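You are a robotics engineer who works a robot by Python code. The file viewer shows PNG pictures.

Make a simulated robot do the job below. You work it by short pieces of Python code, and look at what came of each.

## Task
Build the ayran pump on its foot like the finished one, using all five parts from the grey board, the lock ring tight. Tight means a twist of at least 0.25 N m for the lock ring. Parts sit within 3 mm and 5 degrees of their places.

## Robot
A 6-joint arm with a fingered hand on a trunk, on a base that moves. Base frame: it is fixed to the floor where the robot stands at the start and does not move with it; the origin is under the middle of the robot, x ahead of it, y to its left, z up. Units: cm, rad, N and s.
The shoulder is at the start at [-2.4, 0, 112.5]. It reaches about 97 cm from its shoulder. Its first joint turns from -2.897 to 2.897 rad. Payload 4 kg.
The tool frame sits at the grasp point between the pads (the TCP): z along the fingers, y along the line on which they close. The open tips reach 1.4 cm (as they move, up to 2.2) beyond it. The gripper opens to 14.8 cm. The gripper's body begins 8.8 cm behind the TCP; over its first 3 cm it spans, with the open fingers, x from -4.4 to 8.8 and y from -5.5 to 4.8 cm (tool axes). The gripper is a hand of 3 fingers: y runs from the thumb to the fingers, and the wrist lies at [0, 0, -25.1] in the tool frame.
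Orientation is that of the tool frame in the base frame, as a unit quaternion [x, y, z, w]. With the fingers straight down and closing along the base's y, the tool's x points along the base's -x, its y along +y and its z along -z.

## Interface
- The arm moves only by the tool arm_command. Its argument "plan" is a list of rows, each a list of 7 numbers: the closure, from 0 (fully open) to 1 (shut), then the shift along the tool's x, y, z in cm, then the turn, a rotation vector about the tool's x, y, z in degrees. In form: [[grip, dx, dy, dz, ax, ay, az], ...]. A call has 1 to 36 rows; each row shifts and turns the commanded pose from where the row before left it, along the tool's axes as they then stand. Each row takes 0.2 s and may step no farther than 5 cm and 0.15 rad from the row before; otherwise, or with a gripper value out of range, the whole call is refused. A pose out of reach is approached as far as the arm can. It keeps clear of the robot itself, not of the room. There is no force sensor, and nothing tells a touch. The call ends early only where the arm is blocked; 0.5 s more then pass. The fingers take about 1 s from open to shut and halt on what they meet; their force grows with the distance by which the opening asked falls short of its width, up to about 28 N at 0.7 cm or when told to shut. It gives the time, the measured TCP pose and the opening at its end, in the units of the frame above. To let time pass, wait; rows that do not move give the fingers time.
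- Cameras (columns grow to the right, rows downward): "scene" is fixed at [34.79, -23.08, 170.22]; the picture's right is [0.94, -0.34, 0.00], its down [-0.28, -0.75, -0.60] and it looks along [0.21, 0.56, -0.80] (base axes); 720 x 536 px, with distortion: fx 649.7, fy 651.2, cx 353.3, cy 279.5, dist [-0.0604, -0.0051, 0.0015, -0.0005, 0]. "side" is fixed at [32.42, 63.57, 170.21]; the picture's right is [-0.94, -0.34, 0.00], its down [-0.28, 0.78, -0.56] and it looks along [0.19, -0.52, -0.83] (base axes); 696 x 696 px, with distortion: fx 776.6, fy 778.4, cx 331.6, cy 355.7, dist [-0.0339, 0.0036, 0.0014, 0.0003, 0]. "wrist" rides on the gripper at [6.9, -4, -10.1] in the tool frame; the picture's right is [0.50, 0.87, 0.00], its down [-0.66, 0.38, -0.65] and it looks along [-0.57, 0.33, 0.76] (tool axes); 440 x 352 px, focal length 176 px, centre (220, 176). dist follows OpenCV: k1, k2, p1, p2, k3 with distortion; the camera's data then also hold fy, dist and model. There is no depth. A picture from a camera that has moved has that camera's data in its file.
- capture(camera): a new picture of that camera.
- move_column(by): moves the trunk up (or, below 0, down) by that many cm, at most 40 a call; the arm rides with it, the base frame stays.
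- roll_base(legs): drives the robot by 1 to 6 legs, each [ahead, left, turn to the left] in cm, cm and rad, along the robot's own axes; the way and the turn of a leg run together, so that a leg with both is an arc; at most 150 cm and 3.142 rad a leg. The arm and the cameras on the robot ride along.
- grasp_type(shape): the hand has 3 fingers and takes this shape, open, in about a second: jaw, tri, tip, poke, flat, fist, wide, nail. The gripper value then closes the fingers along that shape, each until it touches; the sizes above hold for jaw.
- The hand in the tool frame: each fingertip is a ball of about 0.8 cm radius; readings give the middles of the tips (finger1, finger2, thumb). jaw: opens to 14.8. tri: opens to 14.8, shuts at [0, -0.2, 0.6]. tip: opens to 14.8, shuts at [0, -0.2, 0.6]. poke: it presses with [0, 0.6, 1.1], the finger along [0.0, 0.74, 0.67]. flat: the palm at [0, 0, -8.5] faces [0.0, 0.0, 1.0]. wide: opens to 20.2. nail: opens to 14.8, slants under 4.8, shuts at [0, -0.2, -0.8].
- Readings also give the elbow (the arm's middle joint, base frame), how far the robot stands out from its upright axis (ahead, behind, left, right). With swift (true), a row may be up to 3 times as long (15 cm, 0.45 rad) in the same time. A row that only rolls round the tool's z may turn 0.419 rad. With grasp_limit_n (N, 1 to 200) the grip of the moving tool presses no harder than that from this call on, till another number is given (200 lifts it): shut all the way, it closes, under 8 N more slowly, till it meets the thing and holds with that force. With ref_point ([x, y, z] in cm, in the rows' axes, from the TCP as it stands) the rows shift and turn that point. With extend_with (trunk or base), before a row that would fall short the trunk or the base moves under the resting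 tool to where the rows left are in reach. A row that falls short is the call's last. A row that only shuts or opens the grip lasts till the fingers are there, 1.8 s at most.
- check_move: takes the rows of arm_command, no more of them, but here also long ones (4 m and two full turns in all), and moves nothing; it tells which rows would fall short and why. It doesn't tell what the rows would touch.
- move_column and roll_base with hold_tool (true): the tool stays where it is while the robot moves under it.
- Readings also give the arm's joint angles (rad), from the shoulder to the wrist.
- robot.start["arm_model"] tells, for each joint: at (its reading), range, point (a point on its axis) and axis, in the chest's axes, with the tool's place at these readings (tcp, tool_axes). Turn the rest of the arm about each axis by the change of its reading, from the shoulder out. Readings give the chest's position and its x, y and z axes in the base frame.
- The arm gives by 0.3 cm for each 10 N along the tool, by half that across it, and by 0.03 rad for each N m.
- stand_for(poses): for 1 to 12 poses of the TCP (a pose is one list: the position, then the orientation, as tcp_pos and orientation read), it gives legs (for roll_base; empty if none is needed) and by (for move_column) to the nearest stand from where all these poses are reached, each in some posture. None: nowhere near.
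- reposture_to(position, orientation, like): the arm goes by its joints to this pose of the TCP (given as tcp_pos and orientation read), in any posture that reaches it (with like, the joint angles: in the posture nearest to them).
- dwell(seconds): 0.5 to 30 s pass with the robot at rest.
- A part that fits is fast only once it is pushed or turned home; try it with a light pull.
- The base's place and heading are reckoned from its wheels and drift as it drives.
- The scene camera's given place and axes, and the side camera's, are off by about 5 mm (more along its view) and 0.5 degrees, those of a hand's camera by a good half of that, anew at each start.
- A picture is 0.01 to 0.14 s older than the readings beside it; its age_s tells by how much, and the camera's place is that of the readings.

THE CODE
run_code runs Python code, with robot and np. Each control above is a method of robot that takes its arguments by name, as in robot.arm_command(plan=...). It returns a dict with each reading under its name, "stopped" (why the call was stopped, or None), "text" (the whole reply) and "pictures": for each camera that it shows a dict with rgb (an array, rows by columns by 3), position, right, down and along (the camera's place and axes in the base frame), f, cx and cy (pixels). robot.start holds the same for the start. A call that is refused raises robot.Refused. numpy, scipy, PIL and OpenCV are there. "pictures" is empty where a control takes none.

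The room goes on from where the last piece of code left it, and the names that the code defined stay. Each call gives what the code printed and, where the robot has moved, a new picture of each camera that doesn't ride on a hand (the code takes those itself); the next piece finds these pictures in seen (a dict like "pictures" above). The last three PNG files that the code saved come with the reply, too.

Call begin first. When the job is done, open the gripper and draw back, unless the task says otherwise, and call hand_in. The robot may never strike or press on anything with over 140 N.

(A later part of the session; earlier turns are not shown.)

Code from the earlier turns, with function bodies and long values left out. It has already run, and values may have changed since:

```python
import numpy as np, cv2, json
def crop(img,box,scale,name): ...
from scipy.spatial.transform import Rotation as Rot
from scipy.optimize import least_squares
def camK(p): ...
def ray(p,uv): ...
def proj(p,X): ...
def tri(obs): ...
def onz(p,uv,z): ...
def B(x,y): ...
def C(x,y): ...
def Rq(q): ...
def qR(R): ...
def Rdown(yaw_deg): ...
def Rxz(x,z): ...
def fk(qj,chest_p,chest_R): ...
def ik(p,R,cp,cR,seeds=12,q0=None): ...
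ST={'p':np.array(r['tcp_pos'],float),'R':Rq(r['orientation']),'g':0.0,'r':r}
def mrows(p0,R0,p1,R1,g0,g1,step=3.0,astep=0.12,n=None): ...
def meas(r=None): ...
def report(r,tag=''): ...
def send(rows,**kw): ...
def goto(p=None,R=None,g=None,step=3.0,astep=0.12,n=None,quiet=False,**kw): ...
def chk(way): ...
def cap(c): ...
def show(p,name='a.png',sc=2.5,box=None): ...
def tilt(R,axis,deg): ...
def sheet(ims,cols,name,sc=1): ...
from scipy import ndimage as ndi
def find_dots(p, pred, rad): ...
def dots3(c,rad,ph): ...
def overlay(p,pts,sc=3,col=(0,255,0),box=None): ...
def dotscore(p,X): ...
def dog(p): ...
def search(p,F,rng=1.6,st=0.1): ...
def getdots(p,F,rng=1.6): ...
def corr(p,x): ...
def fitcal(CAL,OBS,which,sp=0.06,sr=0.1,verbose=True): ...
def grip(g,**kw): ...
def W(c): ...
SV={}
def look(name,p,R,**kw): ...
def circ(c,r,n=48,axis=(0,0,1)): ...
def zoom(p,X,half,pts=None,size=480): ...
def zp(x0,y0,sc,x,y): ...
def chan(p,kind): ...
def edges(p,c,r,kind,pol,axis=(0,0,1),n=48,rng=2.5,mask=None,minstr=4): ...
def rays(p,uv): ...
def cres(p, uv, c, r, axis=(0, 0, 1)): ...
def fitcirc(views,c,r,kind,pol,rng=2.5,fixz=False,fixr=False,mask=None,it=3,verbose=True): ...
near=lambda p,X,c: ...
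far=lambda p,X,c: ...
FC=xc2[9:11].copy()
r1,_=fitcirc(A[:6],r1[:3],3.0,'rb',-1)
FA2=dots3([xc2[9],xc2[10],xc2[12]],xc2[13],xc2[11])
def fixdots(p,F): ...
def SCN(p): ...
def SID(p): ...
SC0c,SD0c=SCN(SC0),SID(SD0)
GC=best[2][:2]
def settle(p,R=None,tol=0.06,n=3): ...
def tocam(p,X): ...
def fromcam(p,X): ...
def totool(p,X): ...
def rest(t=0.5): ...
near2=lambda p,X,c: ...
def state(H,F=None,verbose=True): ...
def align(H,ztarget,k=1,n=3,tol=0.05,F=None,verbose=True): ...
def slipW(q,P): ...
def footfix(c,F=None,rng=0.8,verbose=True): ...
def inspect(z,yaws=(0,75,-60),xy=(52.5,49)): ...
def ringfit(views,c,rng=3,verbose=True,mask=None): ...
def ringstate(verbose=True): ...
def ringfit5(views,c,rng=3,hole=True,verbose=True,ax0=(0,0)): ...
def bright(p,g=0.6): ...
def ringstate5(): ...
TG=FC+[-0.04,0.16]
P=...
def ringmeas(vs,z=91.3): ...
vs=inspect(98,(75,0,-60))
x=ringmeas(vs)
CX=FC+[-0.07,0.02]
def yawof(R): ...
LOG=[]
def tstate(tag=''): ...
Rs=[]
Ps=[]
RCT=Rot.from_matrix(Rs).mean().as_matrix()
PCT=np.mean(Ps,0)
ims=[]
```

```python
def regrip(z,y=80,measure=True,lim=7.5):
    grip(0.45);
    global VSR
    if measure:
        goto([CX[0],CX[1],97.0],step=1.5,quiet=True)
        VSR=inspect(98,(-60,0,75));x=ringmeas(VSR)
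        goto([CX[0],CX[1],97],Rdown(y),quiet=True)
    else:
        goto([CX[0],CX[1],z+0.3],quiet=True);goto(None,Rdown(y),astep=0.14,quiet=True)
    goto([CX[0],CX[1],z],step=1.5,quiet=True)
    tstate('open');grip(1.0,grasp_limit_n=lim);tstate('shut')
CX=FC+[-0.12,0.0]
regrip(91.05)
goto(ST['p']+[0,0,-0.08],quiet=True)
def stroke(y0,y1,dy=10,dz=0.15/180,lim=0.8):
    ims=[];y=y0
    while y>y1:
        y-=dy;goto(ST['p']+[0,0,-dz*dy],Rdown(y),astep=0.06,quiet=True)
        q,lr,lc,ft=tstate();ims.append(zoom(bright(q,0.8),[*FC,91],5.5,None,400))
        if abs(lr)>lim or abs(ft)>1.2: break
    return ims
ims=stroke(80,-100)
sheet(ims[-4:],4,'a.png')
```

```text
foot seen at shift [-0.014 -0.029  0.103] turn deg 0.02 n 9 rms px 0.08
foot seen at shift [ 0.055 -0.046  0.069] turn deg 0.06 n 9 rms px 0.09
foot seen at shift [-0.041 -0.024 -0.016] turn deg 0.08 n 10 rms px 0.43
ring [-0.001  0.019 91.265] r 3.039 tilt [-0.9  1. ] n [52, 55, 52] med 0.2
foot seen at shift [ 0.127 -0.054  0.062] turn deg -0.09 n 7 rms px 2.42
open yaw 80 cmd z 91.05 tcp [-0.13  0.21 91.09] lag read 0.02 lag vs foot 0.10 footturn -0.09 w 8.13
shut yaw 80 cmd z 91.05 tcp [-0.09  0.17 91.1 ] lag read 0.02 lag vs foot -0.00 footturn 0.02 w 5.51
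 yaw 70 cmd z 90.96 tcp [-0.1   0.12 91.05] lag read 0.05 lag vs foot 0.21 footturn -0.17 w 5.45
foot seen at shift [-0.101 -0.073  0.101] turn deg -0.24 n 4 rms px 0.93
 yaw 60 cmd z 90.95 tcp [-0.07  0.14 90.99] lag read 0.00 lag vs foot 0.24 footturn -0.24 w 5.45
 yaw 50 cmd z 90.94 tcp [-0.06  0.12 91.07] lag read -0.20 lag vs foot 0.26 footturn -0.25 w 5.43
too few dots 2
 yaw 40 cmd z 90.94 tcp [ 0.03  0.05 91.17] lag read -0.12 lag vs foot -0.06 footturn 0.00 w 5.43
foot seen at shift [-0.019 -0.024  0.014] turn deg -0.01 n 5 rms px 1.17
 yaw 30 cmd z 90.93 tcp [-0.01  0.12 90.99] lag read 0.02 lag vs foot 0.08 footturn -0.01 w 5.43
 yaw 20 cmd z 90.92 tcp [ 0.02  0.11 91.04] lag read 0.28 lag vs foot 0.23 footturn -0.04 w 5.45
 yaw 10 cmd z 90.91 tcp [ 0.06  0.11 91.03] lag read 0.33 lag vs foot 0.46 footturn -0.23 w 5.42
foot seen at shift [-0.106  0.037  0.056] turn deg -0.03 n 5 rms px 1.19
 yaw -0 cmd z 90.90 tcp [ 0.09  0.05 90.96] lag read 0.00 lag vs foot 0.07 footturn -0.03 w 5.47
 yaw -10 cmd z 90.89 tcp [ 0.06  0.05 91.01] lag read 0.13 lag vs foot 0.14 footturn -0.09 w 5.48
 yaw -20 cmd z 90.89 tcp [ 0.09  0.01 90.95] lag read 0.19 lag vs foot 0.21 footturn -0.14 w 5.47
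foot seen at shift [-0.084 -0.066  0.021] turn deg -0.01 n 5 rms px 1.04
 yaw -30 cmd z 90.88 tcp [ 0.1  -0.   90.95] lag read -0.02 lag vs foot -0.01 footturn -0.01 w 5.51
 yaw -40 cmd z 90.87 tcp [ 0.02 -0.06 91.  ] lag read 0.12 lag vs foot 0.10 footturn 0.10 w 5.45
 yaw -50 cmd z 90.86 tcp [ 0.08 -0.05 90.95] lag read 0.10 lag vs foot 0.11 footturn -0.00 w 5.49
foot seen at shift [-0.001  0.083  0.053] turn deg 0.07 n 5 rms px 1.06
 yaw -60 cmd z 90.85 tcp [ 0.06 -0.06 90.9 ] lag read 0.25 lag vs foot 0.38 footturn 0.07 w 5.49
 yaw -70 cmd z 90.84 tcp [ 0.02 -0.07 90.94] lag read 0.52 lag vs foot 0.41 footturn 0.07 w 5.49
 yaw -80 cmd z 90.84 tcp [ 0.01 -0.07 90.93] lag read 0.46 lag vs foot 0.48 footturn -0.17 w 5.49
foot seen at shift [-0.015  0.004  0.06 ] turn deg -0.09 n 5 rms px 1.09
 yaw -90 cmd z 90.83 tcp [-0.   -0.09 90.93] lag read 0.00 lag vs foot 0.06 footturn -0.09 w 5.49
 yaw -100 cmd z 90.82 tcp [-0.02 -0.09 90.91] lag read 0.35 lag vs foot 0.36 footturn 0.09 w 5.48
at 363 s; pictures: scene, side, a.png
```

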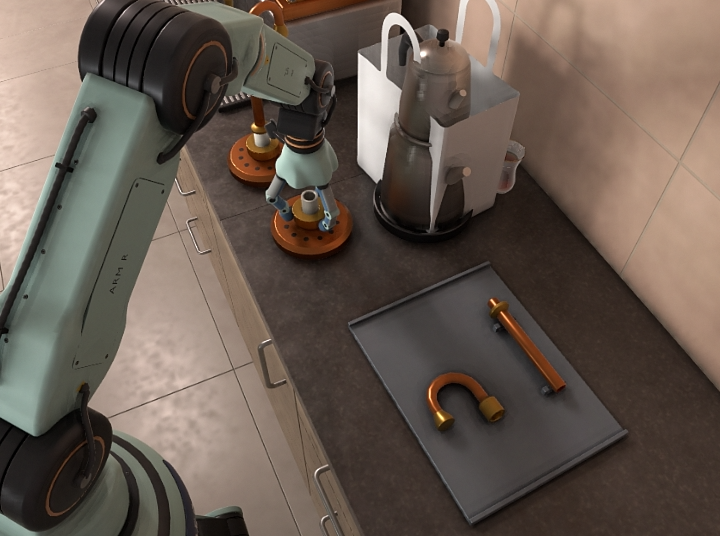

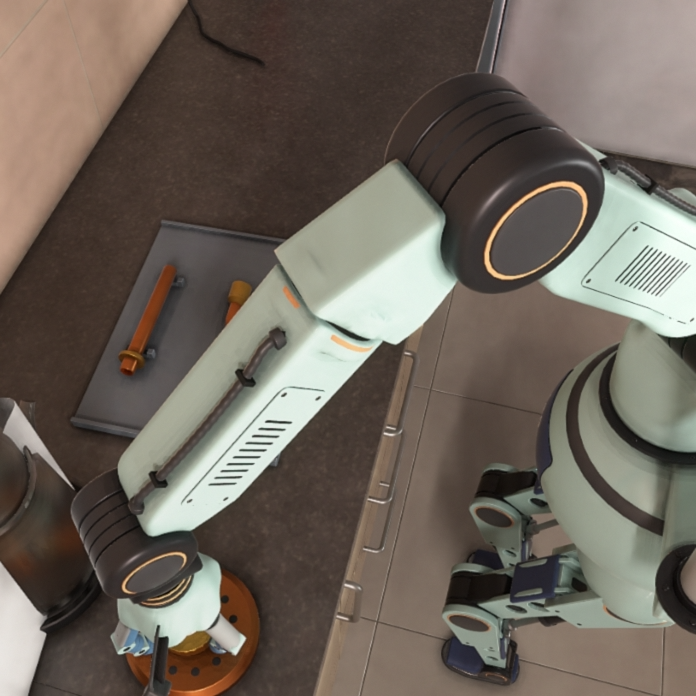

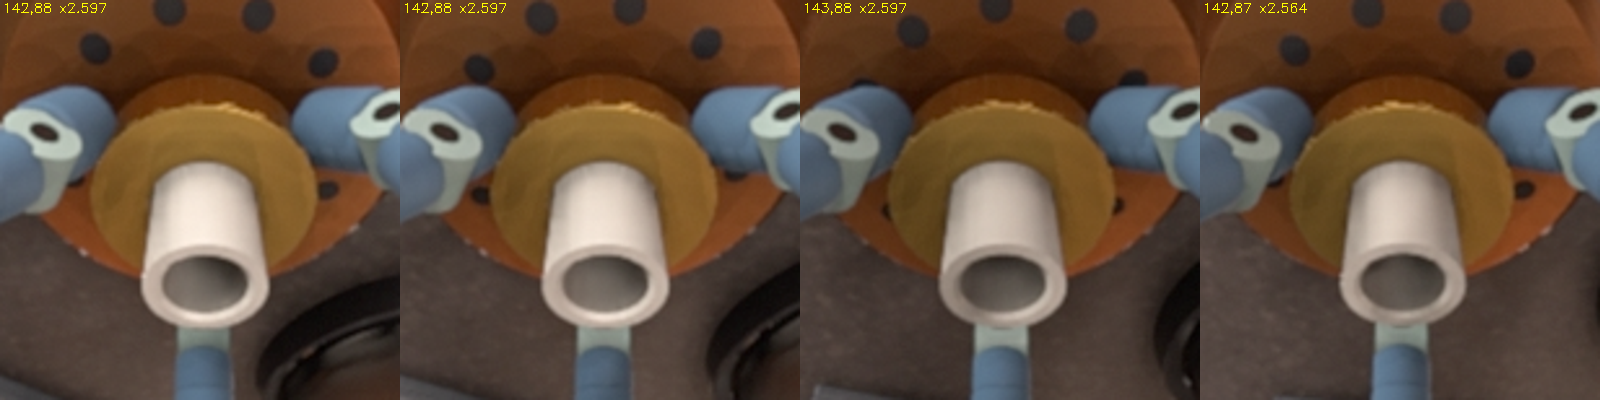

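```python
_getdots0=getdots
def getdots(p,F,rng=1.6):
    o,uv=_getdots0(p,F,rng);im=p['rgb'].astype(int);bad=(im[...,2]-im[...,0]>12)|((im[...,1]>0.62*im[...,0])&(im[...,0]>75)&(im[...,0]<215))
    rad=0.40*p['f']/((F-p['position'])@p['along']);pr=proj(p,F+o);yy,xx=np.mgrid[:im.shape[0],:im.shape[1]]
    for i in range(len(uv)):
        if np.isfinite(uv[i,0]):
            d=np.hypot(xx-uv[i,0],yy-uv[i,1])
            if bad[(d<rad[i]*1.7)&(d>rad[i]*1.15)].mean()>0.08 or np.linalg.norm(uv[i]-pr[i])>2.2: uv[i]=np.nan
    return o,uv
regrip(90.95)
goto(ST['p']+[0,0,-0.05],quiet=True)
ims=stroke(80,-100,dz=0.11/180,lim=0.9)
sheet(ims[-4:],4,'a.png')
```

```text
too few dots 2
foot seen at shift [-0.005 -0.114  0.008] turn deg -0.07 n 3 rms px 0.02
foot seen at shift [ 0.139 -0.095  0.008] turn deg 0.05 n 9 rms px 0.09
ring [-0.003 -0.018 91.284] r 3.026 tilt [-0.5  0.3] n [54, 55, 52] med 0.3
too few dots 1
open yaw 80 cmd z 90.95 tcp [-0.09  0.1  91.13] lag read 0.34 lag vs foot 0.32 footturn 0.00 w 8.16
too few dots 0
shut yaw 80 cmd z 90.95 tcp [-0.08  0.09 91.1 ] lag read 0.34 lag vs foot 0.34 footturn 0.00 w 5.62
too few dots 0
 yaw 70 cmd z 90.89 tcp [-0.12  0.01 91.02] lag read 0.62 lag vs foot 0.69 footturn 0.00 w 5.59
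too few dots 1
 yaw 60 cmd z 90.89 tcp [ 0.09 -0.01 91.01] lag read 0.26 lag vs foot 0.29 footturn 0.00 w 5.56
 yaw 50 cmd z 90.88 tcp [-0.04  0.08 91.1 ] lag read 0.31 lag vs foot 0.29 footturn -0.09 w 5.52
too few dots 0
 yaw 40 cmd z 90.88 tcp [ 0.04  0.1  91.07] lag read 0.35 lag vs foot 0.37 footturn 0.00 w 5.51
too few dots 0
 yaw 30 cmd z 90.87 tcp [ 0.06 -0.   91.03] lag read 0.38 lag vs foot 0.32 footturn 0.00 w 5.49
too few dots 0
 yaw 20 cmd z 90.86 tcp [ 0.15  0.07 90.89] lag read 0.39 lag vs foot 0.29 footturn 0.00 w 5.48
too few dots 0
 yaw 10 cmd z 90.86 tcp [ 0.01  0.08 90.99] lag read 0.67 lag vs foot 0.71 footturn 0.00 w 5.48
too few dots 0
 yaw -0 cmd z 90.85 tcp [-0.01 -0.04 91.22] lag read 0.69 lag vs foot 0.70 footturn 0.00 w 5.48
too few dots 0
 yaw -10 cmd z 90.85 tcp [-0.07 -0.01 91.09] lag read 0.48 lag vs foot 0.34 footturn 0.00 w 5.53
too few dots 1
 yaw -20 cmd z 90.84 tcp [ 0.07 -0.12 90.99] lag read 0.30 lag vs foot 0.39 footturn 0.00 w 5.46
too few dots 0
 yaw -30 cmd z 90.83 tcp [-0.03  0.02 91.06] lag read 0.56 lag vs foot 0.69 footturn 0.00 w 5.48
too few dots 1
 yaw -40 cmd z 90.83 tcp [ 0.01  0.03 91.11] lag read 0.48 lag vs foot 0.62 footturn 0.00 w 5.48
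too few dots 0
 yaw -50 cmd z 90.82 tcp [ 0.02 -0.06 91.1 ] lag read 0.61 lag vs foot 0.64 footturn 0.00 w 5.5
too few dots 0
 yaw -60 cmd z 90.81 tcp [-0.04 -0.05 90.97] lag read 0.57 lag vs foot 0.43 footturn 0.00 w 5.53
too few dots 0
 yaw -70 cmd z 90.81 tcp [-0.09 -0.04 91.02] lag read 0.78 lag vs foot 0.77 footturn 0.00 w 5.52
too few dots 0
 yaw -80 cmd z 90.80 tcp [-0.09  0.03 91.05] lag read 0.46 lag vs foot 0.40 footturn 0.00 w 5.54
too few dots 0
 yaw -90 cmd z 90.80 tcp [-0.12  0.03 91.09] lag read 0.32 lag vs foot 0.26 footturn 0.00 w 5.54
too few dots 0
 yaw -100 cmd z 90.79 tcp [-0.09  0.   91.06] lag read 0.43 lag vs foot 0.33 footturn 0.00 w 5.55
at 405 s; pictures: scene, side, a.png
```

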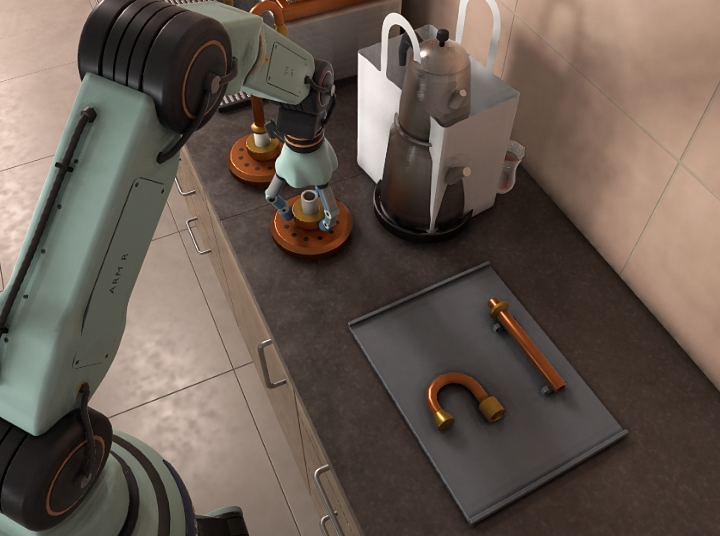

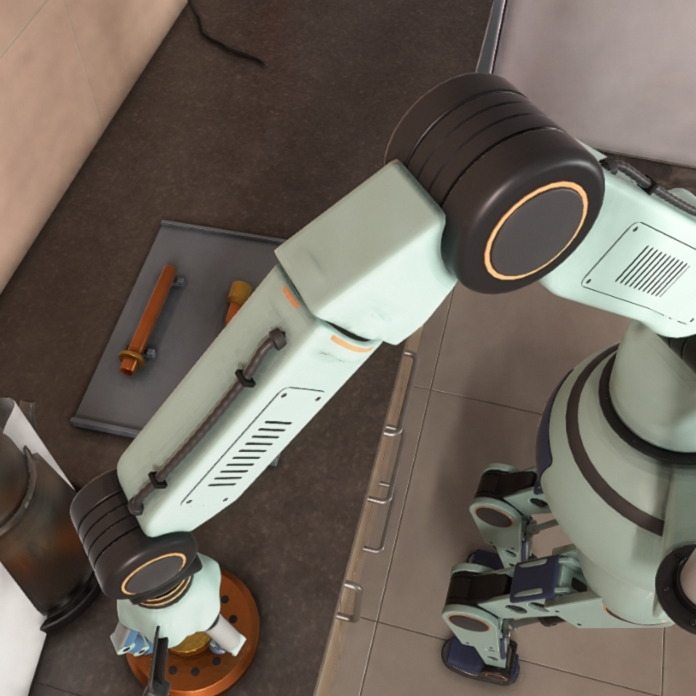

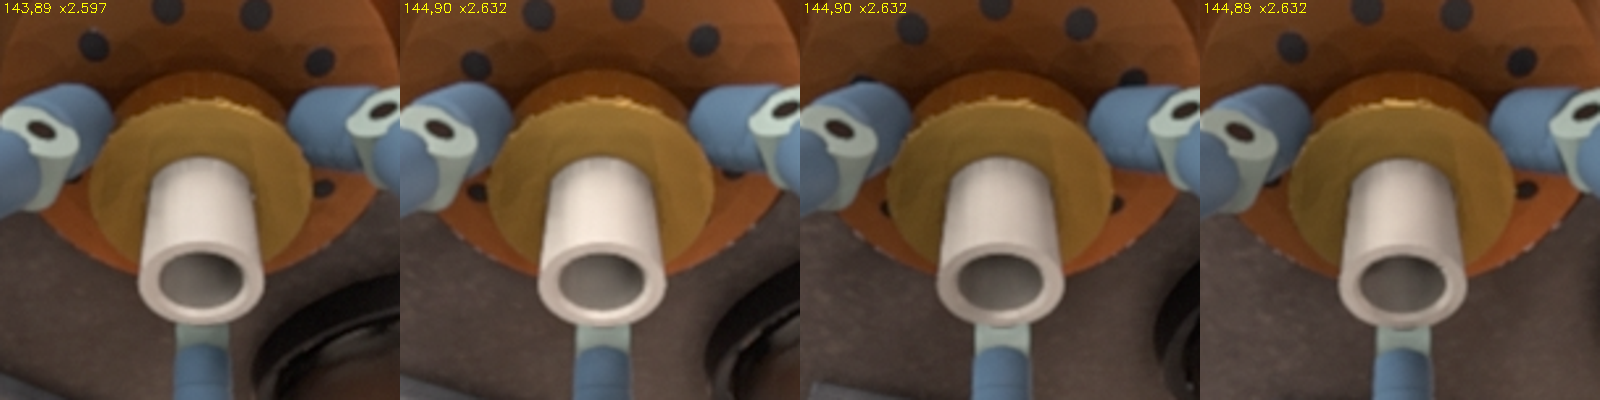

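```python
def getdots(p,F,rng=1.6):
    o,uv=_getdots0(p,F,rng);im=p['rgb'].astype(int);bad=(im[...,2]-im[...,0]>10)|((im[...,1]>0.66*im[...,0])&(im[...,0]>90)&(im[...,0]<200)&(im[...,2]<0.4*im[...,0]))
    rad=0.40*p['f']/((F-p['position'])@p['along']);pr=proj(p,F+o);yy,xx=np.mgrid[:im.shape[0],:im.shape[1]]
    for i in range(len(uv)):
        if np.isfinite(uv[i,0]):
            d=np.hypot(xx-uv[i,0],yy-uv[i,1])
            if bad[(d<rad[i]*1.9)&(d>rad[i]*1.4)].mean()>0.10 or np.linalg.norm(uv[i]-pr[i])>4: uv[i]=np.nan
    return o,uv
def refix(q): return footfix(q,verbose=False)
for k in (-9,-6,-3):
    vs=[footfix(W(c))[0] for c in (SV['insp'][k:k+3] if k!=-3 else SV['insp'][-3:])];ringmeas(vs)
print(len(LOG))
for i,q in enumerate(LOG):
    q2,xf=refix(q);K,d,Rc,pc=camK(q2);Rt=Rc.T@RCT;tcp=pc-Rt@PCT
    E=edges(q2,[*FC,91.25],3.04,'gb',-1,rng=3,n=72,mask=lambda X:((X[:2]-FC)@(pc[:2]-FC))/3.04/np.linalg.norm(pc[:2]-FC)>0.75)
    f=lambda z:cres(q2,E,[*FC,z[0]],3.04);z=least_squares(f,[91.25],loss='soft_l1',f_scale=0.3).x[0]
    print(i,'yaw %.2f'%(yawof(Rt)-np.degrees(xf[3])),'tcp',np.r_[tcp[:2]-FC,tcp[2]].round(2),'ring z %.2f'%z)
sheet([overlay(bright(LOG[i],0.5),[],7,box=(178,108,266,144)) for i in (4,5,6,7,12,13,14,30,31,32,52,53,54,50,51)],3,'a.png')
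```

```text
foot seen at shift [ 0.164 -0.013  0.078] turn deg 0.04 n 9 rms px 0.17
foot seen at shift [ 0.009 -0.081  0.06 ] turn deg -0.05 n 9 rms px 0.11
foot seen at shift [0.022 0.056 0.052] turn deg 0.05 n 8 rms px 0.09
ring [-0.004  0.022 91.366] r 3.044 tilt [-0.1  1.1] n [53, 55, 54] med 0.21
foot seen at shift [-0.014 -0.029  0.103] turn deg 0.02 n 9 rms px 0.08
foot seen at shift [ 0.055 -0.046  0.069] turn deg 0.06 n 9 rms px 0.09
foot seen at shift [-0.044 -0.021 -0.033] turn deg 0.1 n 9 rms px 0.12
ring [-0.001  0.02  91.267] r 3.04 tilt [-0.8  1. ] n [52, 55, 52] med 0.2
foot seen at shift [ 0.053 -0.065  0.049] turn deg -0.04 n 9 rms px 0.06
foot seen at shift [-0.007 -0.111  0.008] turn deg -0.07 n 9 rms px 0.05
foot seen at shift [ 0.139 -0.095  0.008] turn deg 0.05 n 9 rms px 0.09
ring [-0.001  0.022 91.183] r 3.047 tilt [-0.3  1. ] n [53, 55, 52] med 0.21
55
0 yaw 79.98 tcp [-0.02  0.16 91.1 ] ring z 91.53
1 yaw 79.82 tcp [ 0.01  0.16 91.1 ] ring z 91.51
2 yaw 79.81 tcp [-0.    0.13 91.06] ring z 91.52
foot seen at shift [ 0.01  -0.005  0.018] turn deg -0.74 n 4 rms px 0.35
3 yaw 65.57 tcp [-0.04  0.17 90.91] ring z 91.43
4 yaw 50.16 tcp [ 0.05  0.13 91.07] ring z 91.49
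5 yaw 35.88 tcp [ 0.04  0.17 90.9 ] ring z 91.40
6 yaw 20.03 tcp [ 0.09  0.08 91.05] ring z 91.42
7 yaw 5.21 tcp [ 0.1   0.04 90.98] ring z 91.40
8 yaw -9.92 tcp [ 0.13  0.03 91.03] ring z 91.42
foot seen at shift [-0.005 -0.011  0.021] turn deg -0.76 n 4 rms px 0.33
9 yaw -24.23 tcp [ 0.21  0.05 90.89] ring z 91.36
10 yaw -39.99 tcp [ 0.16 -0.03 90.98] ring z 91.36
foot seen at shift [-0.013 -0.008  0.027] turn deg -0.76 n 4 rms px 0.33
11 yaw -54.29 tcp [ 0.16 -0.05 90.88] ring z 91.29
12 yaw -70.03 tcp [ 0.07 -0.11 90.96] ring z 91.28
foot seen at shift [-0.016 -0.     0.03 ] turn deg -0.65 n 4 rms px 0.33
13 yaw -84.45 tcp [ 0.09 -0.13 90.85] ring z 91.23
14 yaw -100.22 tcp [ 0.03 -0.14 90.92] ring z 91.26
15 yaw 80.04 tcp [-0.12  0.22 91.09] ring z 91.44
16 yaw 80.00 tcp [-0.09  0.17 91.1 ] ring z 91.40
17 yaw 70.21 tcp [-0.1   0.12 91.05] ring z 91.36
foot seen at shift [ 0.011 -0.006  0.023] turn deg -0.39 n 4 rms px 0.85
18 yaw 60.38 tcp [-0.08  0.15 90.97] ring z 91.38
19 yaw 50.25 tcp [-0.06  0.12 91.08] ring z 91.38
too few dots 2
20 yaw 39.94 tcp [ 0.03  0.05 91.17] ring z 91.41
foot seen at shift [-0.047  0.016  0.057] turn deg 0.61 n 4 rms px 0.47
21 yaw 29.46 tcp [ 0.04  0.1  90.93] ring z 91.31
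22 yaw 20.23 tcp [ 0.02  0.11 91.04] ring z 91.31
23 yaw 10.46 tcp [ 0.06  0.11 91.02] ring z 91.30
too few dots 1
24 yaw 0.04 tcp [ 0.09  0.05 90.96] ring z 91.30
25 yaw -9.86 tcp [ 0.06  0.05 91.  ] ring z 91.33
26 yaw -19.79 tcp [ 0.08  0.01 90.95] ring z 91.30
too few dots 0
27 yaw -30.02 tcp [ 0.1  -0.   90.95] ring z 91.24
28 yaw -39.90 tcp [ 0.03 -0.06 90.98] ring z 91.25
29 yaw -49.89 tcp [ 0.08 -0.05 90.95] ring z 91.20
30 yaw -59.68 tcp [ 0.06 -0.06 90.91] ring z 91.21
31 yaw -69.59 tcp [ 0.02 -0.07 90.93] ring z 91.21
32 yaw -79.52 tcp [ 0.01 -0.07 90.93] ring z 91.20
too few dots 1
33 yaw -90.04 tcp [-0.   -0.09 90.93] ring z 91.17
34 yaw -99.64 tcp [-0.02 -0.09 90.92] ring z 91.17
35 yaw 80.32 tcp [-0.13  0.16 91.06] ring z 91.34
36 yaw 80.21 tcp [-0.1   0.14 91.05] ring z 91.31
37 yaw 70.69 tcp [-0.1   0.13 91.03] ring z 91.30
foot seen at shift [ 0.142 -0.163  0.051] turn deg -0.35 n 4 rms px 0.75
38 yaw 60.65 tcp [-0.06  0.15 90.96] ring z 91.27
39 yaw 50.28 tcp [-0.04  0.09 91.1 ] ring z 91.32
too few dots 2
40 yaw 40.37 tcp [ 0.04  0.1  91.07] ring z 91.32
too few dots 1
41 yaw 30.32 tcp [ 0.06 -0.   91.03] ring z 91.17
42 yaw 20.34 tcp [ 0.04  0.1  91.02] ring z 91.23
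43 yaw 10.87 tcp [ 0.02  0.04 91.04] ring z 91.19
too few dots 2
44 yaw 0.70 tcp [-0.01 -0.04 91.22] ring z 91.21
45 yaw -9.62 tcp [ 0.04  0.04 91.05] ring z 91.24
46 yaw -19.51 tcp [ 0.02  0.04 91.03] ring z 91.20
too few dots 1
47 yaw -29.31 tcp [-0.03  0.02 91.06] ring z 91.08
48 yaw -39.47 tcp [ 0.01  0.01 91.07] ring z 91.16
49 yaw -49.35 tcp [-0.02 -0.01 91.05] ring z 91.13
50 yaw -59.62 tcp [-0.   -0.01 91.01] ring z 91.08
51 yaw -69.16 tcp [-0.   -0.01 91.02] ring z 91.08
52 yaw -79.45 tcp [-0.02 -0.02 91.01] ring z 91.07
foot seen at shift [-0.082  0.045  0.129] turn deg 0.51 n 4 rms px 0.38
53 yaw -90.25 tcp [-0.04 -0.02 90.96] ring z 91.05
54 yaw -99.61 tcp [-0.04 -0.03 91.  ] ring z 91.07
at 405 s; pictures: a.png
```

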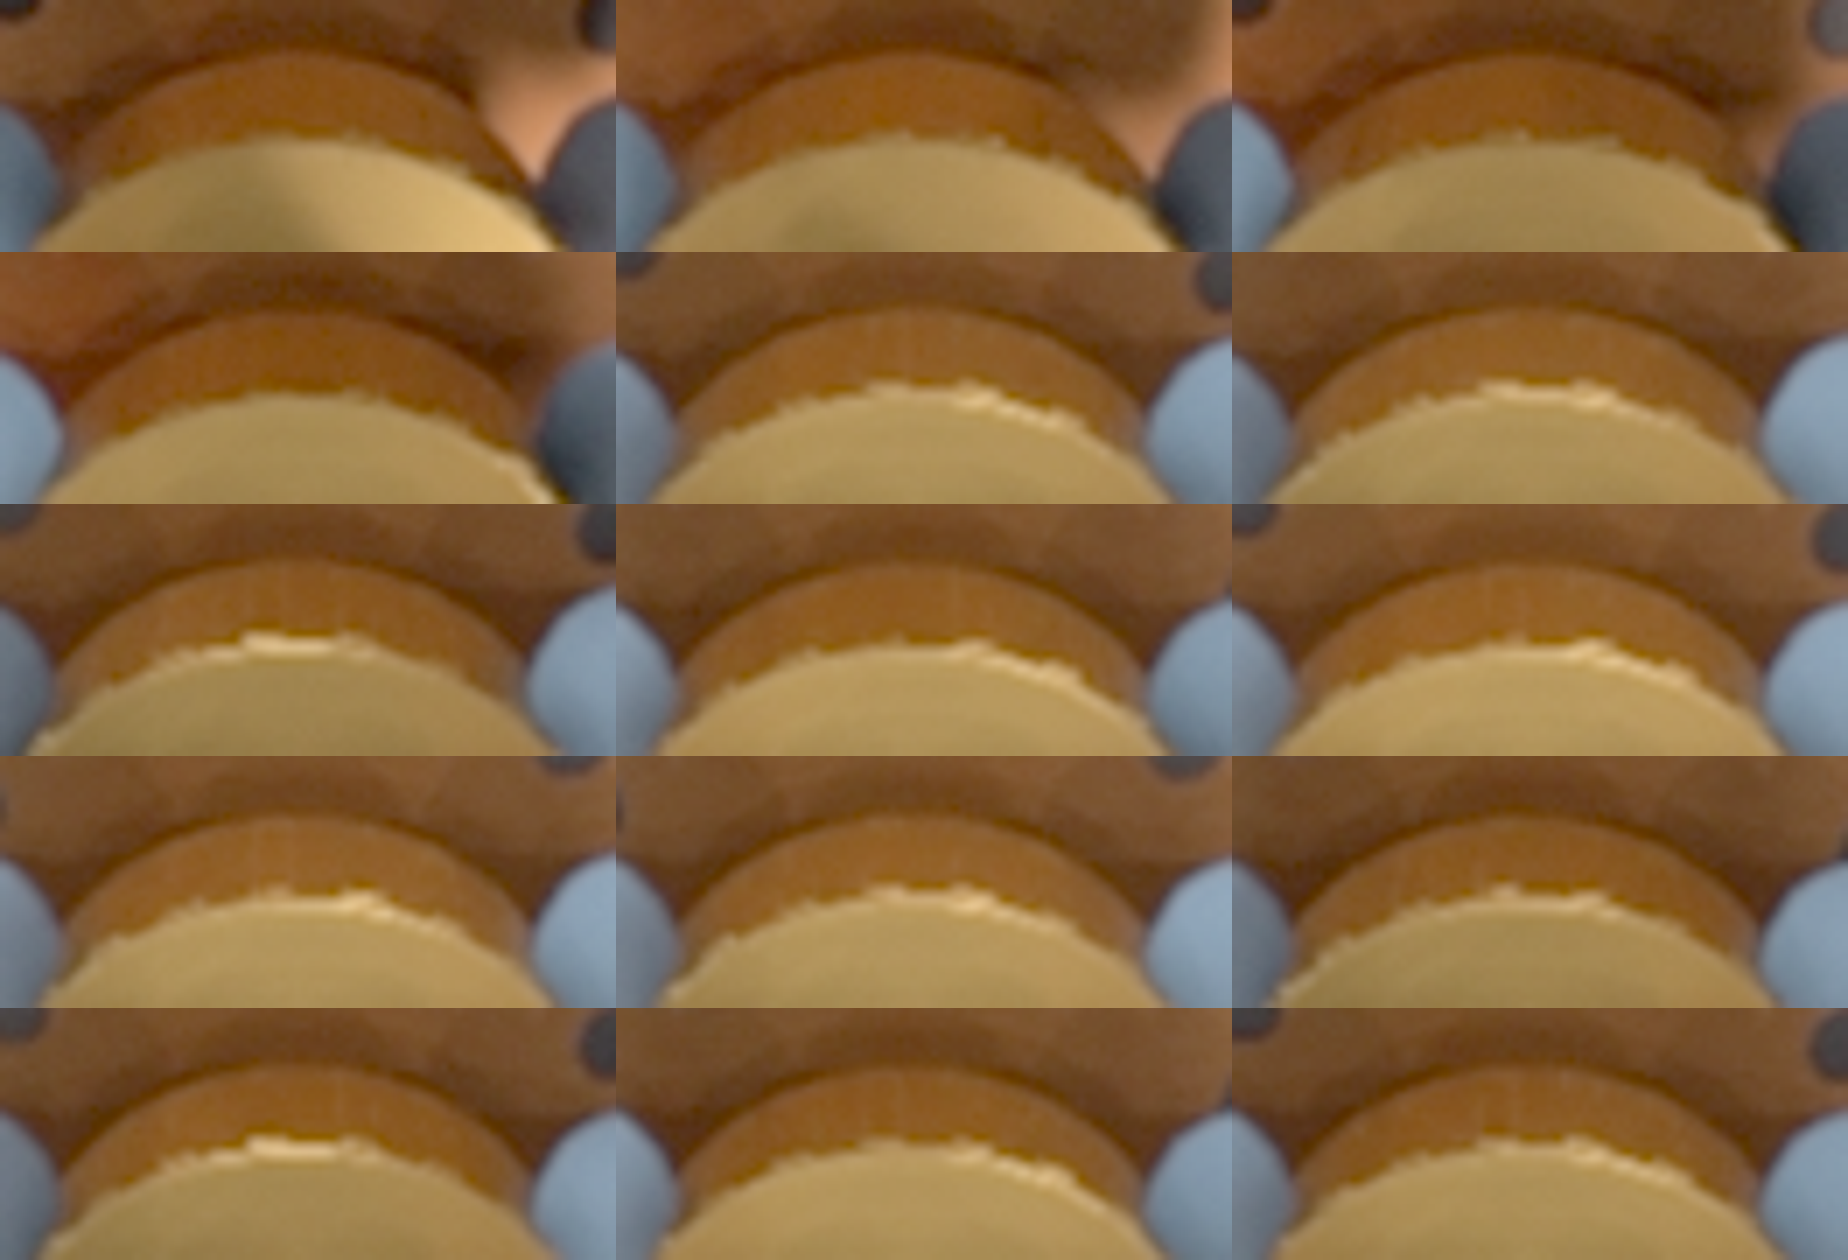

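```python
def resync(yaw=None):
    p,R=meas();ST['p']=p.copy();ST['R']=R.copy()
regrip(90.8)
ims=stroke(80,-100,dz=0.10/180,lim=1.3)
sheet(ims[-4:],4,'a.png')
```

```text
foot seen at shift [-0.041  0.008 -0.059] turn deg -0.04 n 9 rms px 0.04
foot seen at shift [-0.038 -0.096 -0.067] turn deg -0.05 n 9 rms px 0.05
foot seen at shift [0.062 0.038 0.027] turn deg 0.01 n 8 rms px 0.03
ring [-0.003  0.02  91.063] r 3.052 tilt [-0.3  0.9] n [54, 55, 53] med 0.2
open yaw 80 cmd z 90.80 tcp [-0.11  0.16 91.13] lag read 0.51 lag vs foot 0.56 footturn -0.05 w 8.13
shut yaw 80 cmd z 90.80 tcp [-0.07  0.16 91.16] lag read 0.51 lag vs foot 0.46 footturn 0.04 w 5.39
 yaw 70 cmd z 90.79 tcp [-0.06  0.07 91.14] lag read 0.88 lag vs foot 0.97 footturn -0.24 w 5.47
foot seen at shift [ 0.042 -0.123 -0.001] turn deg -0.7 n 4 rms px 0.46
 yaw 60 cmd z 90.79 tcp [-0.08  0.15 90.97] lag read 1.02 lag vs foot 1.65 footturn -0.70 w 5.59
 yaw 50 cmd z 90.78 tcp [ 0.01  0.08 91.13] lag read 0.57 lag vs foot 0.48 footturn -0.06 w 5.59
too few dots 2
 yaw 40 cmd z 90.78 tcp [-0.16  0.03 91.18] lag read 0.75 lag vs foot 0.69 footturn 0.00 w 5.53
too few dots 2
 yaw 30 cmd z 90.77 tcp [ 0.    0.12 91.08] lag read 0.49 lag vs foot 0.45 footturn 0.00 w 5.52
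 yaw 20 cmd z 90.77 tcp [ 0.03  0.06 91.11] lag read 0.51 lag vs foot 0.62 footturn -0.13 w 5.52
 yaw 10 cmd z 90.76 tcp [ 0.02  0.05 91.08] lag read 0.56 lag vs foot 0.61 footturn -0.20 w 5.51
foot seen at shift [-0.125 -0.005  0.102] turn deg 0.42 n 4 rms px 0.39
 yaw -0 cmd z 90.76 tcp [ 0.06 -0.01 90.99] lag read 0.34 lag vs foot -0.03 footturn 0.42 w 5.48
 yaw -10 cmd z 90.75 tcp [ 0.06 -0.03 91.08] lag read 1.05 lag vs foot 0.93 footturn 0.08 w 5.48
 yaw -20 cmd z 90.74 tcp [ 0.05 -0.01 91.04] lag read 0.77 lag vs foot 0.82 footturn -0.13 w 5.51
foot seen at shift [-0.067  0.009  0.172] turn deg -0.45 n 4 rms px 0.49
 yaw -30 cmd z 90.74 tcp [ 0.06  0.02 90.98] lag read 0.93 lag vs foot 1.31 footturn -0.45 w 5.51
 yaw -40 cmd z 90.73 tcp [ 0.03 -0.03 91.06] lag read 0.59 lag vs foot 0.48 footturn 0.06 w 5.52
 yaw -50 cmd z 90.73 tcp [ 0.01 -0.05 91.04] lag read 0.82 lag vs foot 0.85 footturn -0.09 w 5.53
 yaw -60 cmd z 90.72 tcp [-0.04 -0.05 91.01] lag read 0.77 lag vs foot 0.73 footturn 0.02 w 5.57
 yaw -70 cmd z 90.72 tcp [-0.01 -0.06 91.01] lag read 1.03 lag vs foot 1.01 footturn -0.09 w 5.57
 yaw -80 cmd z 90.71 tcp [-0.04 -0.06 91.01] lag read 1.03 lag vs foot 1.21 footturn -0.14 w 5.57
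foot seen at shift [0.055 0.094 0.034] turn deg 0.1 n 5 rms px 0.84
 yaw -90 cmd z 90.71 tcp [-0.07 -0.04 90.97] lag read 0.49 lag vs foot 0.45 footturn 0.10 w 5.55
 yaw -100 cmd z 90.70 tcp [-0.07 -0.02 91.09] lag read 0.76 lag vs foot 0.77 footturn -0.04 w 5.55
at 447 s; pictures: scene, side, a.png
```

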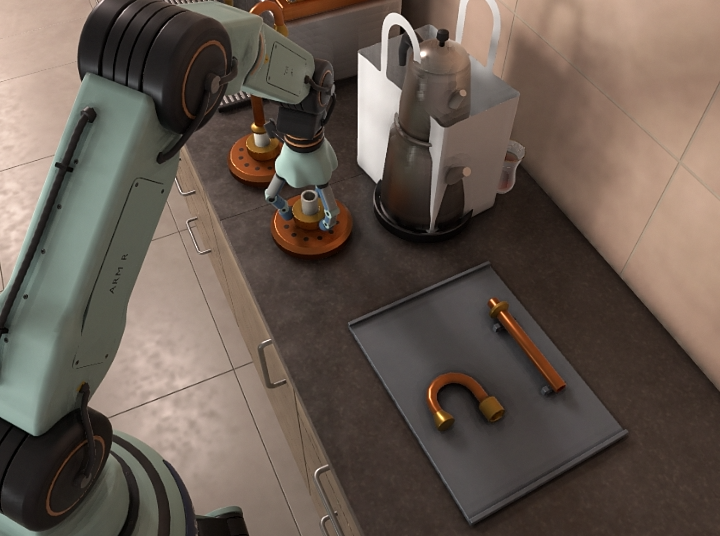

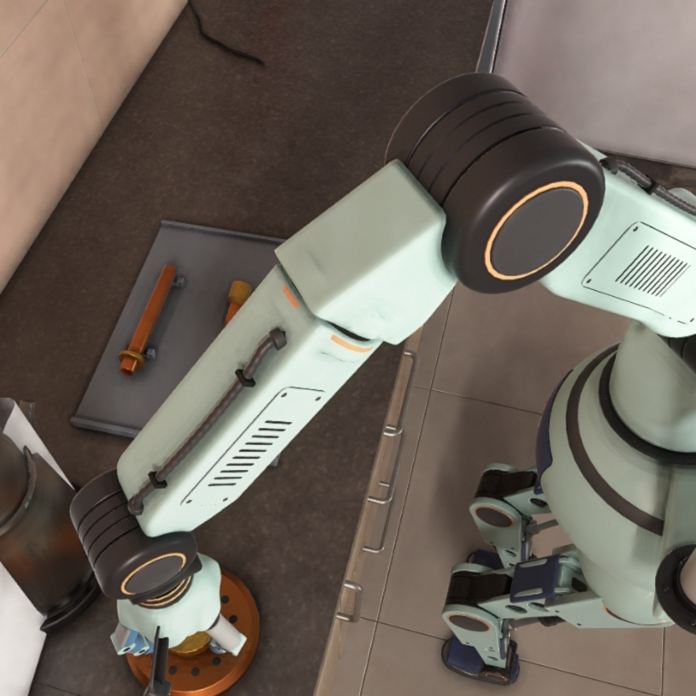

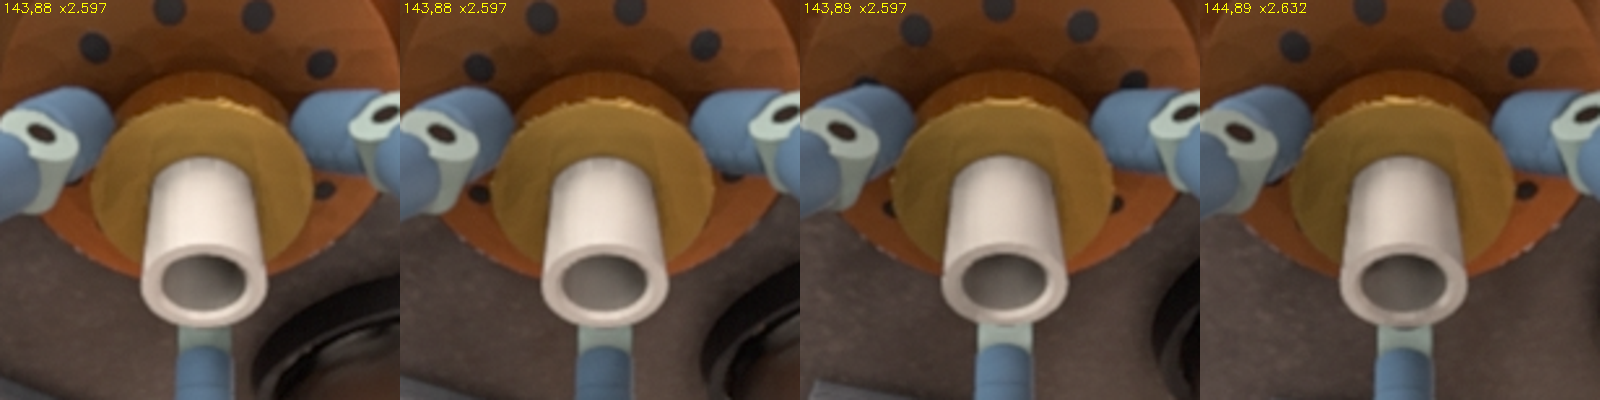

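```python
ERR=[]
_goto0=goto
def goto(*a,**k):
    r=_goto0(*a,**k);p,R=meas(r);ERR.append(np.r_[p-ST['p'],Rot.from_matrix(R@ST['R'].T).as_rotvec()]);return r
def resync(n=5):
    e=np.mean(ERR[-n:],0);ST['p']=ST['p']+e[:3];ST['R']=Rot.from_rotvec(e[3:]).as_matrix()@ST['R'];ERR.clear();print('resync',e[:3],np.degrees(e[3:]))
def regrip(z,y=80,lim=7.5):
    global VSR
    grip(0.45)
    goto([CX[0],CX[1],97.0],step=1.5,quiet=True)
    VSR=inspect(98,(-60,0,75));x=ringmeas(VSR)
    goto([CX[0],CX[1],97],Rdown(y),quiet=True);resync(5)
    goto([CX[0],CX[1],z],Rdown(y),step=1.5,quiet=True)
    tstate('open');grip(1.0,grasp_limit_n=lim);tstate('shut');return x
CX=FC+[0.04,-0.04]
regrip(90.8)
ims=stroke(80,-100,dz=0.10/180,lim=0.95)
sheet(ims[-4:],4,'a.png')
```

```text
foot seen at shift [ 0.086 -0.06   0.002] turn deg -0.03 n 10 rms px 0.26
foot seen at shift [-0.     0.037  0.184] turn deg -0.05 n 9 rms px 0.09
foot seen at shift [-0.021 -0.115  0.05 ] turn deg -0.04 n 9 rms px 0.05
ring [-0.005  0.023 90.973] r 3.05 tilt [-0.6  0.5] n [55, 56, 56] med 0.21
resync [ 0.097 -0.058  0.402] [ 0.066 -0.183  0.845]
open yaw 80 cmd z 90.80 tcp [-0.01  0.09 90.7 ] lag read -0.14 lag vs foot -0.09 footturn -0.07 w 8.09
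shut yaw 80 cmd z 90.80 tcp [ 0.03  0.07 90.68] lag read -0.14 lag vs foot -0.11 footturn -0.04 w 5.44
 yaw 70 cmd z 90.79 tcp [ 0.01  0.1  90.7 ] lag read 0.46 lag vs foot 0.41 footturn -0.05 w 5.45
too few dots 2
 yaw 60 cmd z 90.79 tcp [ 0.05 -0.06 90.77] lag read 0.51 lag vs foot 0.27 footturn 0.00 w 5.43
 yaw 50 cmd z 90.78 tcp [ 0.05  0.09 90.74] lag read 0.41 lag vs foot 0.71 footturn -0.24 w 5.48
too few dots 2
 yaw 40 cmd z 90.78 tcp [ 0.16 -0.01 90.84] lag read 0.86 lag vs foot 0.74 footturn 0.00 w 5.46
 yaw 30 cmd z 90.77 tcp [ 0.09  0.06 90.77] lag read 0.74 lag vs foot 0.86 footturn -0.21 w 5.46
 yaw 20 cmd z 90.77 tcp [ 0.08  0.07 90.89] lag read 0.87 lag vs foot 0.97 footturn -0.10 w 5.52
 yaw 10 cmd z 90.76 tcp [ 0.02 -0.02 90.85] lag read 0.67 lag vs foot 1.05 footturn -0.45 w 5.43
 yaw -0 cmd z 90.76 tcp [ 0.03 -0.08 90.83] lag read 1.03 lag vs foot 1.32 footturn -0.31 w 5.46
at 475 s; pictures: scene, side, a.png
```

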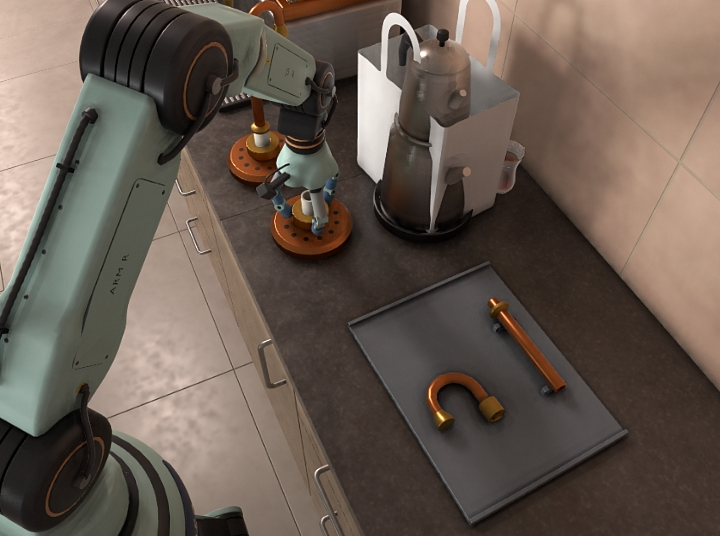

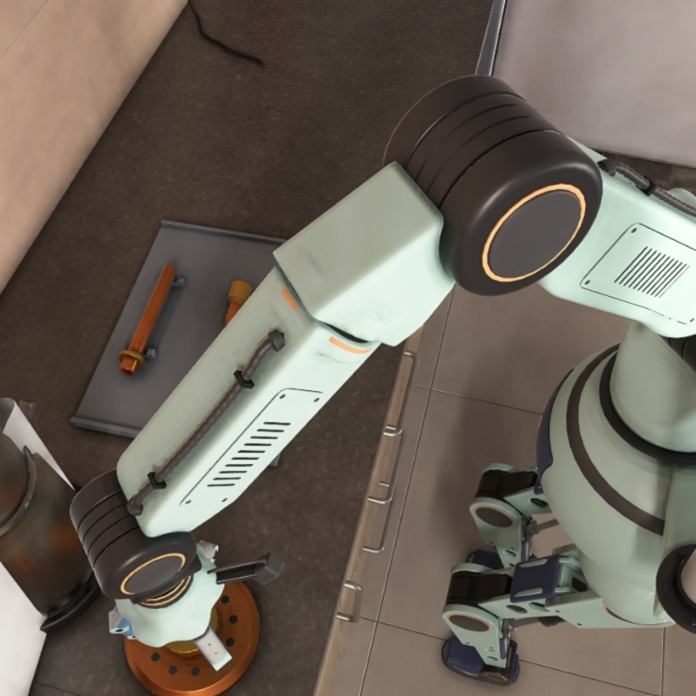

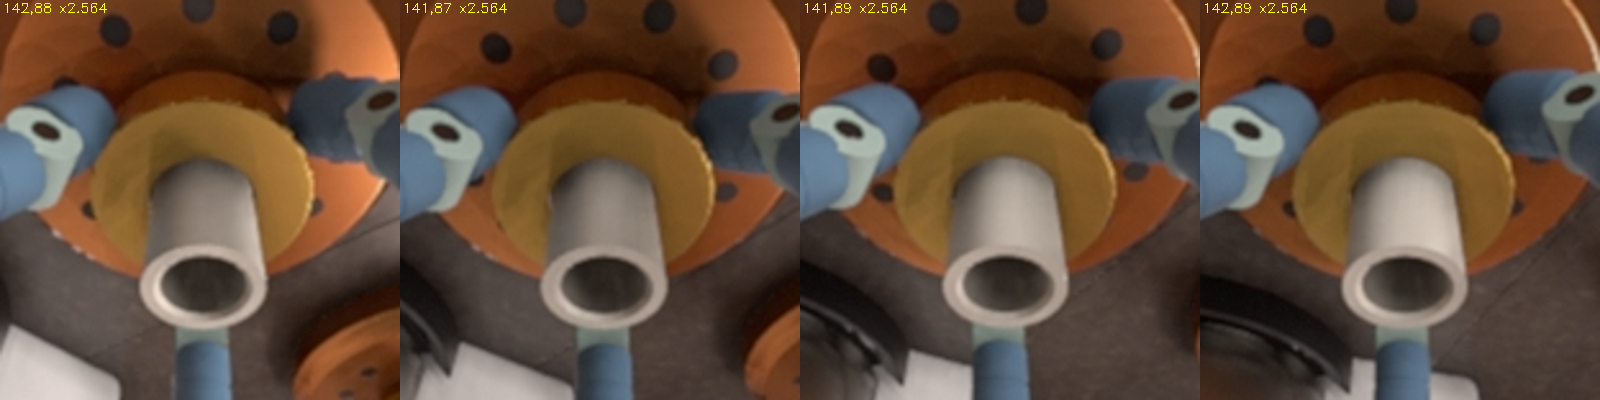

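```python
x=regrip(90.65,y=50,lim=14)
y=50
for k in range(8):
    y-=1.5;goto(None,Rdown(y),quiet=True);q,lr,lc,ft=tstate()
    if lc>1.35 or ft<-1.0: break
print(ST['r']['fingertips'])
sheet([overlay(bright(v,0.6),[],4,box=(150,80,290,200)) for v in (LOG[-k-2],LOG[-1])],2,'a.png')
```

```text
foot seen at shift [ 0.013 -0.092 -0.048] turn deg -0.15 n 10 rms px 0.29
foot seen at shift [-0.061 -0.009  0.004] turn deg -0.03 n 9 rms px 0.04
foot seen at shift [0.092 0.055 0.069] turn deg -0.09 n 9 rms px 0.05
ring [ 0.     0.03  90.956] r 3.052 tilt [-0.5  0.6] n [54, 55, 55] med 0.29
resync [0.005 0.072 0.02 ] [-0.101  0.093  0.069]
open yaw 50 cmd z 90.65 tcp [-0.    0.03 90.7 ] lag read 0.16 lag vs foot 0.46 footturn -0.26 w 8.08
shut yaw 50 cmd z 90.65 tcp [ 0.02  0.02 90.66] lag read 0.16 lag vs foot 0.64 footturn -0.43 w 5.56
 yaw 49 cmd z 90.65 tcp [ 0.04  0.03 90.67] lag read 0.43 lag vs foot 0.78 footturn -0.37 w 5.49
 yaw 47 cmd z 90.65 tcp [ 0.05  0.08 90.66] lag read 0.39 lag vs foot 0.64 footturn -0.27 w 5.48
 yaw 46 cmd z 90.65 tcp [ 0.06  0.06 90.67] lag read 0.66 lag vs foot 0.99 footturn -0.22 w 5.5
 yaw 44 cmd z 90.65 tcp [ 0.01  0.1  90.65] lag read 1.03 lag vs foot 1.27 footturn -0.36 w 5.5
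too few dots 2
 yaw 42 cmd z 90.65 tcp [-0.03  0.11 90.57] lag read 1.04 lag vs foot 0.91 footturn 0.00 w 5.48
too few dots 2
 yaw 41 cmd z 90.65 tcp [-0.02  0.05 90.73] lag read 1.09 lag vs foot 1.01 footturn 0.00 w 5.5
too few dots 2
 yaw 40 cmd z 90.65 tcp [ 0.08  0.1  90.75] lag read 1.21 lag vs foot 1.18 footturn 0.00 w 5.5
too few dots 2
 yaw 38 cmd z 90.65 tcp [ 0.03 -0.   90.85] lag read 1.26 lag vs foot 1.30 footturn 0.00 w 5.5
[[3.12, 1.71, 0.49], [-2.93, 1.71, 0.44], [-0.04, -3.54, 0.57]]
at 500 s; pictures: scene, side, a.png
```

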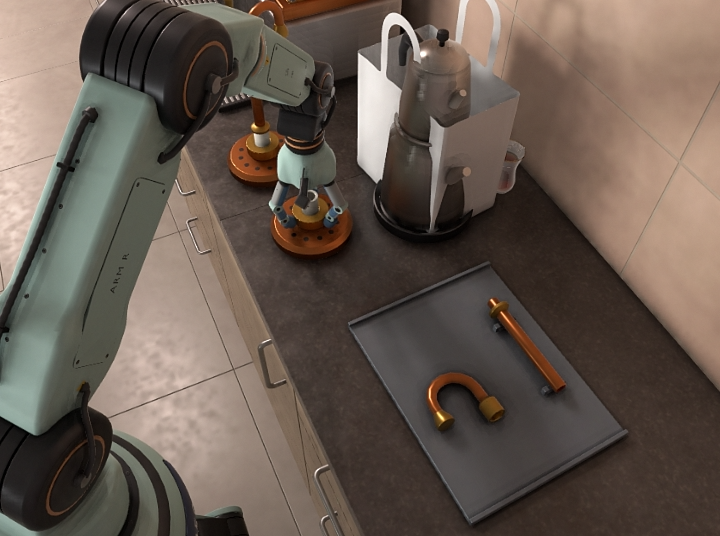

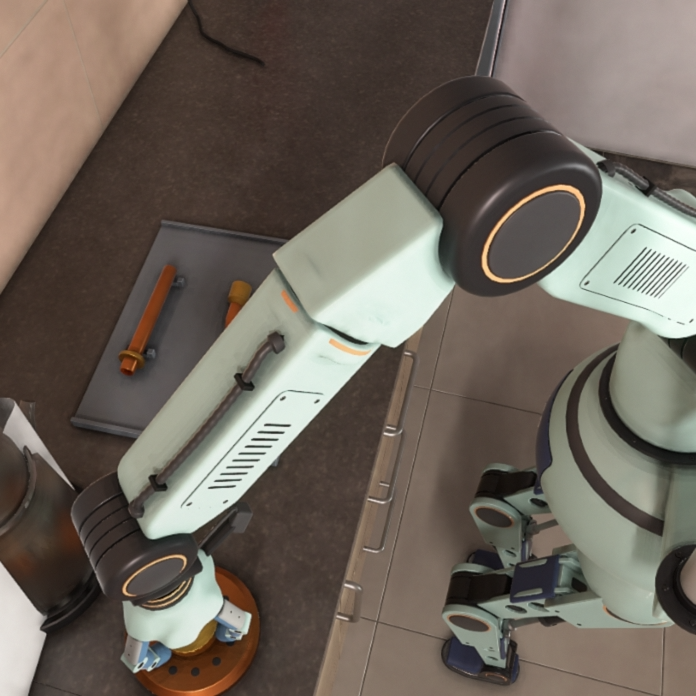

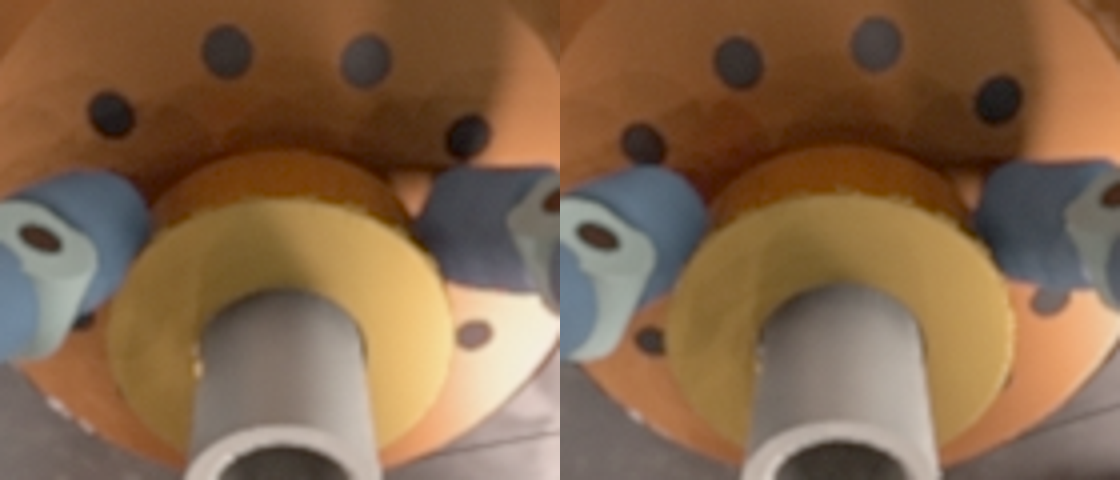

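```python
q0=LOG[-1]
grip(0.45);q1,lr,lc,ft=tstate('released')
# the hand's spring-back, read from the dots' movement in the wrist picture
def dotsnow(q):
    pr=proj(q,FA2);return _getdots0(q,FA2,0.4)[1]
u0,u1=dotsnow(q0),dotsnow(q1);print(np.c_[u0,u1-u0])
goto([CX[0],CX[1],97.0],step=1.5,quiet=True)
VSR=inspect(98,(-60,0,75));x=ringmeas(VSR);resync(4)
xt,_=fitcirc(VSR,[*FC,94.2],1.415,'b',-1,rng=2.5,mask=far);xi,_=fitcirc(VSR,[*FC,94.1],0.97,'lum',1,rng=2.5)
goto([50,30,104],Rdown(0),quiet=True);rest()
cS=SCN(cap('scene'));cD=SID(cap('side'))
def footc(p,c0):
    best=None
    for ph in np.radians(np.arange(0,30,1.5)):
        F=dots3(c0,4.416,ph);o=search(p,F,0.5,0.05);uv=proj(p,F+o);v=ndi.map_coordinates(dog(p),[uv[:,1],uv[:,0]],order=1).clip(-25,5).sum()
        if best is None or v<best[0]: best=(v,ph,np.array(c0)+o)
    F=dots3(best[2],4.416,best[1]);uv=find_dots(p,proj(p,F),0.38*p['f']/((F-p['position'])@p['along']));ok=np.isfinite(uv[:,0])
    rr=least_squares(lambda x:(proj(p,dots3([x[0],x[1],88.45],4.416,x[2]))-uv)[ok].ravel(),[*best[2][:2],best[1]],loss='soft_l1',f_scale=0.3);return rr.x,ok.sum()
for nm,p,c0 in (('finished',SC0c,[*GC,88.45]),('mine',cS,[*FC,88.45])):
    x,n=footc(p,c0);E=edges(p,[x[0],x[1],91.0],3.04,'gb',-1,rng=2.5,n=72,mask=lambda X:(X[1]-x[1])<1.0)
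    z=least_squares(lambda z:cres(p,E,[x[0],x[1],z[0]],3.04),[91.0],loss='soft_l1',f_scale=0.3).x;print(nm,x,n,'ring top',z,len(E))
sheet([zoom(SC0c,[*GC,91],8,None,600),zoom(cS,[*FC,91],8,None,600)],2,'a.png')
```

```text
released yaw 38 cmd z 90.65 tcp [ 0.    0.07 90.7 ] lag read 0.17 lag vs foot 0.51 footturn -0.31 w 8.09
[[    nan     nan     nan     nan]
 [    nan     nan     nan     nan]
 [    nan     nan     nan     nan]
 [    nan     nan     nan     nan]
 [    nan     nan     nan     nan]
 [    nan     nan     nan     nan]
 [    nan     nan     nan     nan]
 [    nan     nan     nan     nan]
 [228.708  90.7    -1.833   0.069]
 [194.242  95.333  -1.37    0.764]
 [    nan     nan     nan     nan]
 [    nan     nan     nan     nan]]
foot seen at shift [-0.095 -0.099  0.065] turn deg -0.27 n 10 rms px 0.31
foot seen at shift [-0.124 -0.118 -0.016] turn deg -0.25 n 9 rms px 0.04
foot seen at shift [0.012 0.044 0.103] turn deg -0.22 n 9 rms px 0.06
ring [ 0.007  0.025 90.95 ] r 3.057 tilt [-0.2  1.1] n [53, 55, 53] med 0.2
resync [-0.095 -0.06   0.125] [ 0.148 -0.02   0.117]
[53.044 49.495 94.195  1.409] n [24, 24, 24] med 0.1
[53.008 49.511 94.065  0.975] n [48, 48, 48] med 0.2
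finished [49.791 68.427  0.505] 9 ring top [91.003] 40
mine [53.049 49.436  0.019] 2 ring top [91.] 0
at 517 s; pictures: scene, side, a.png
```

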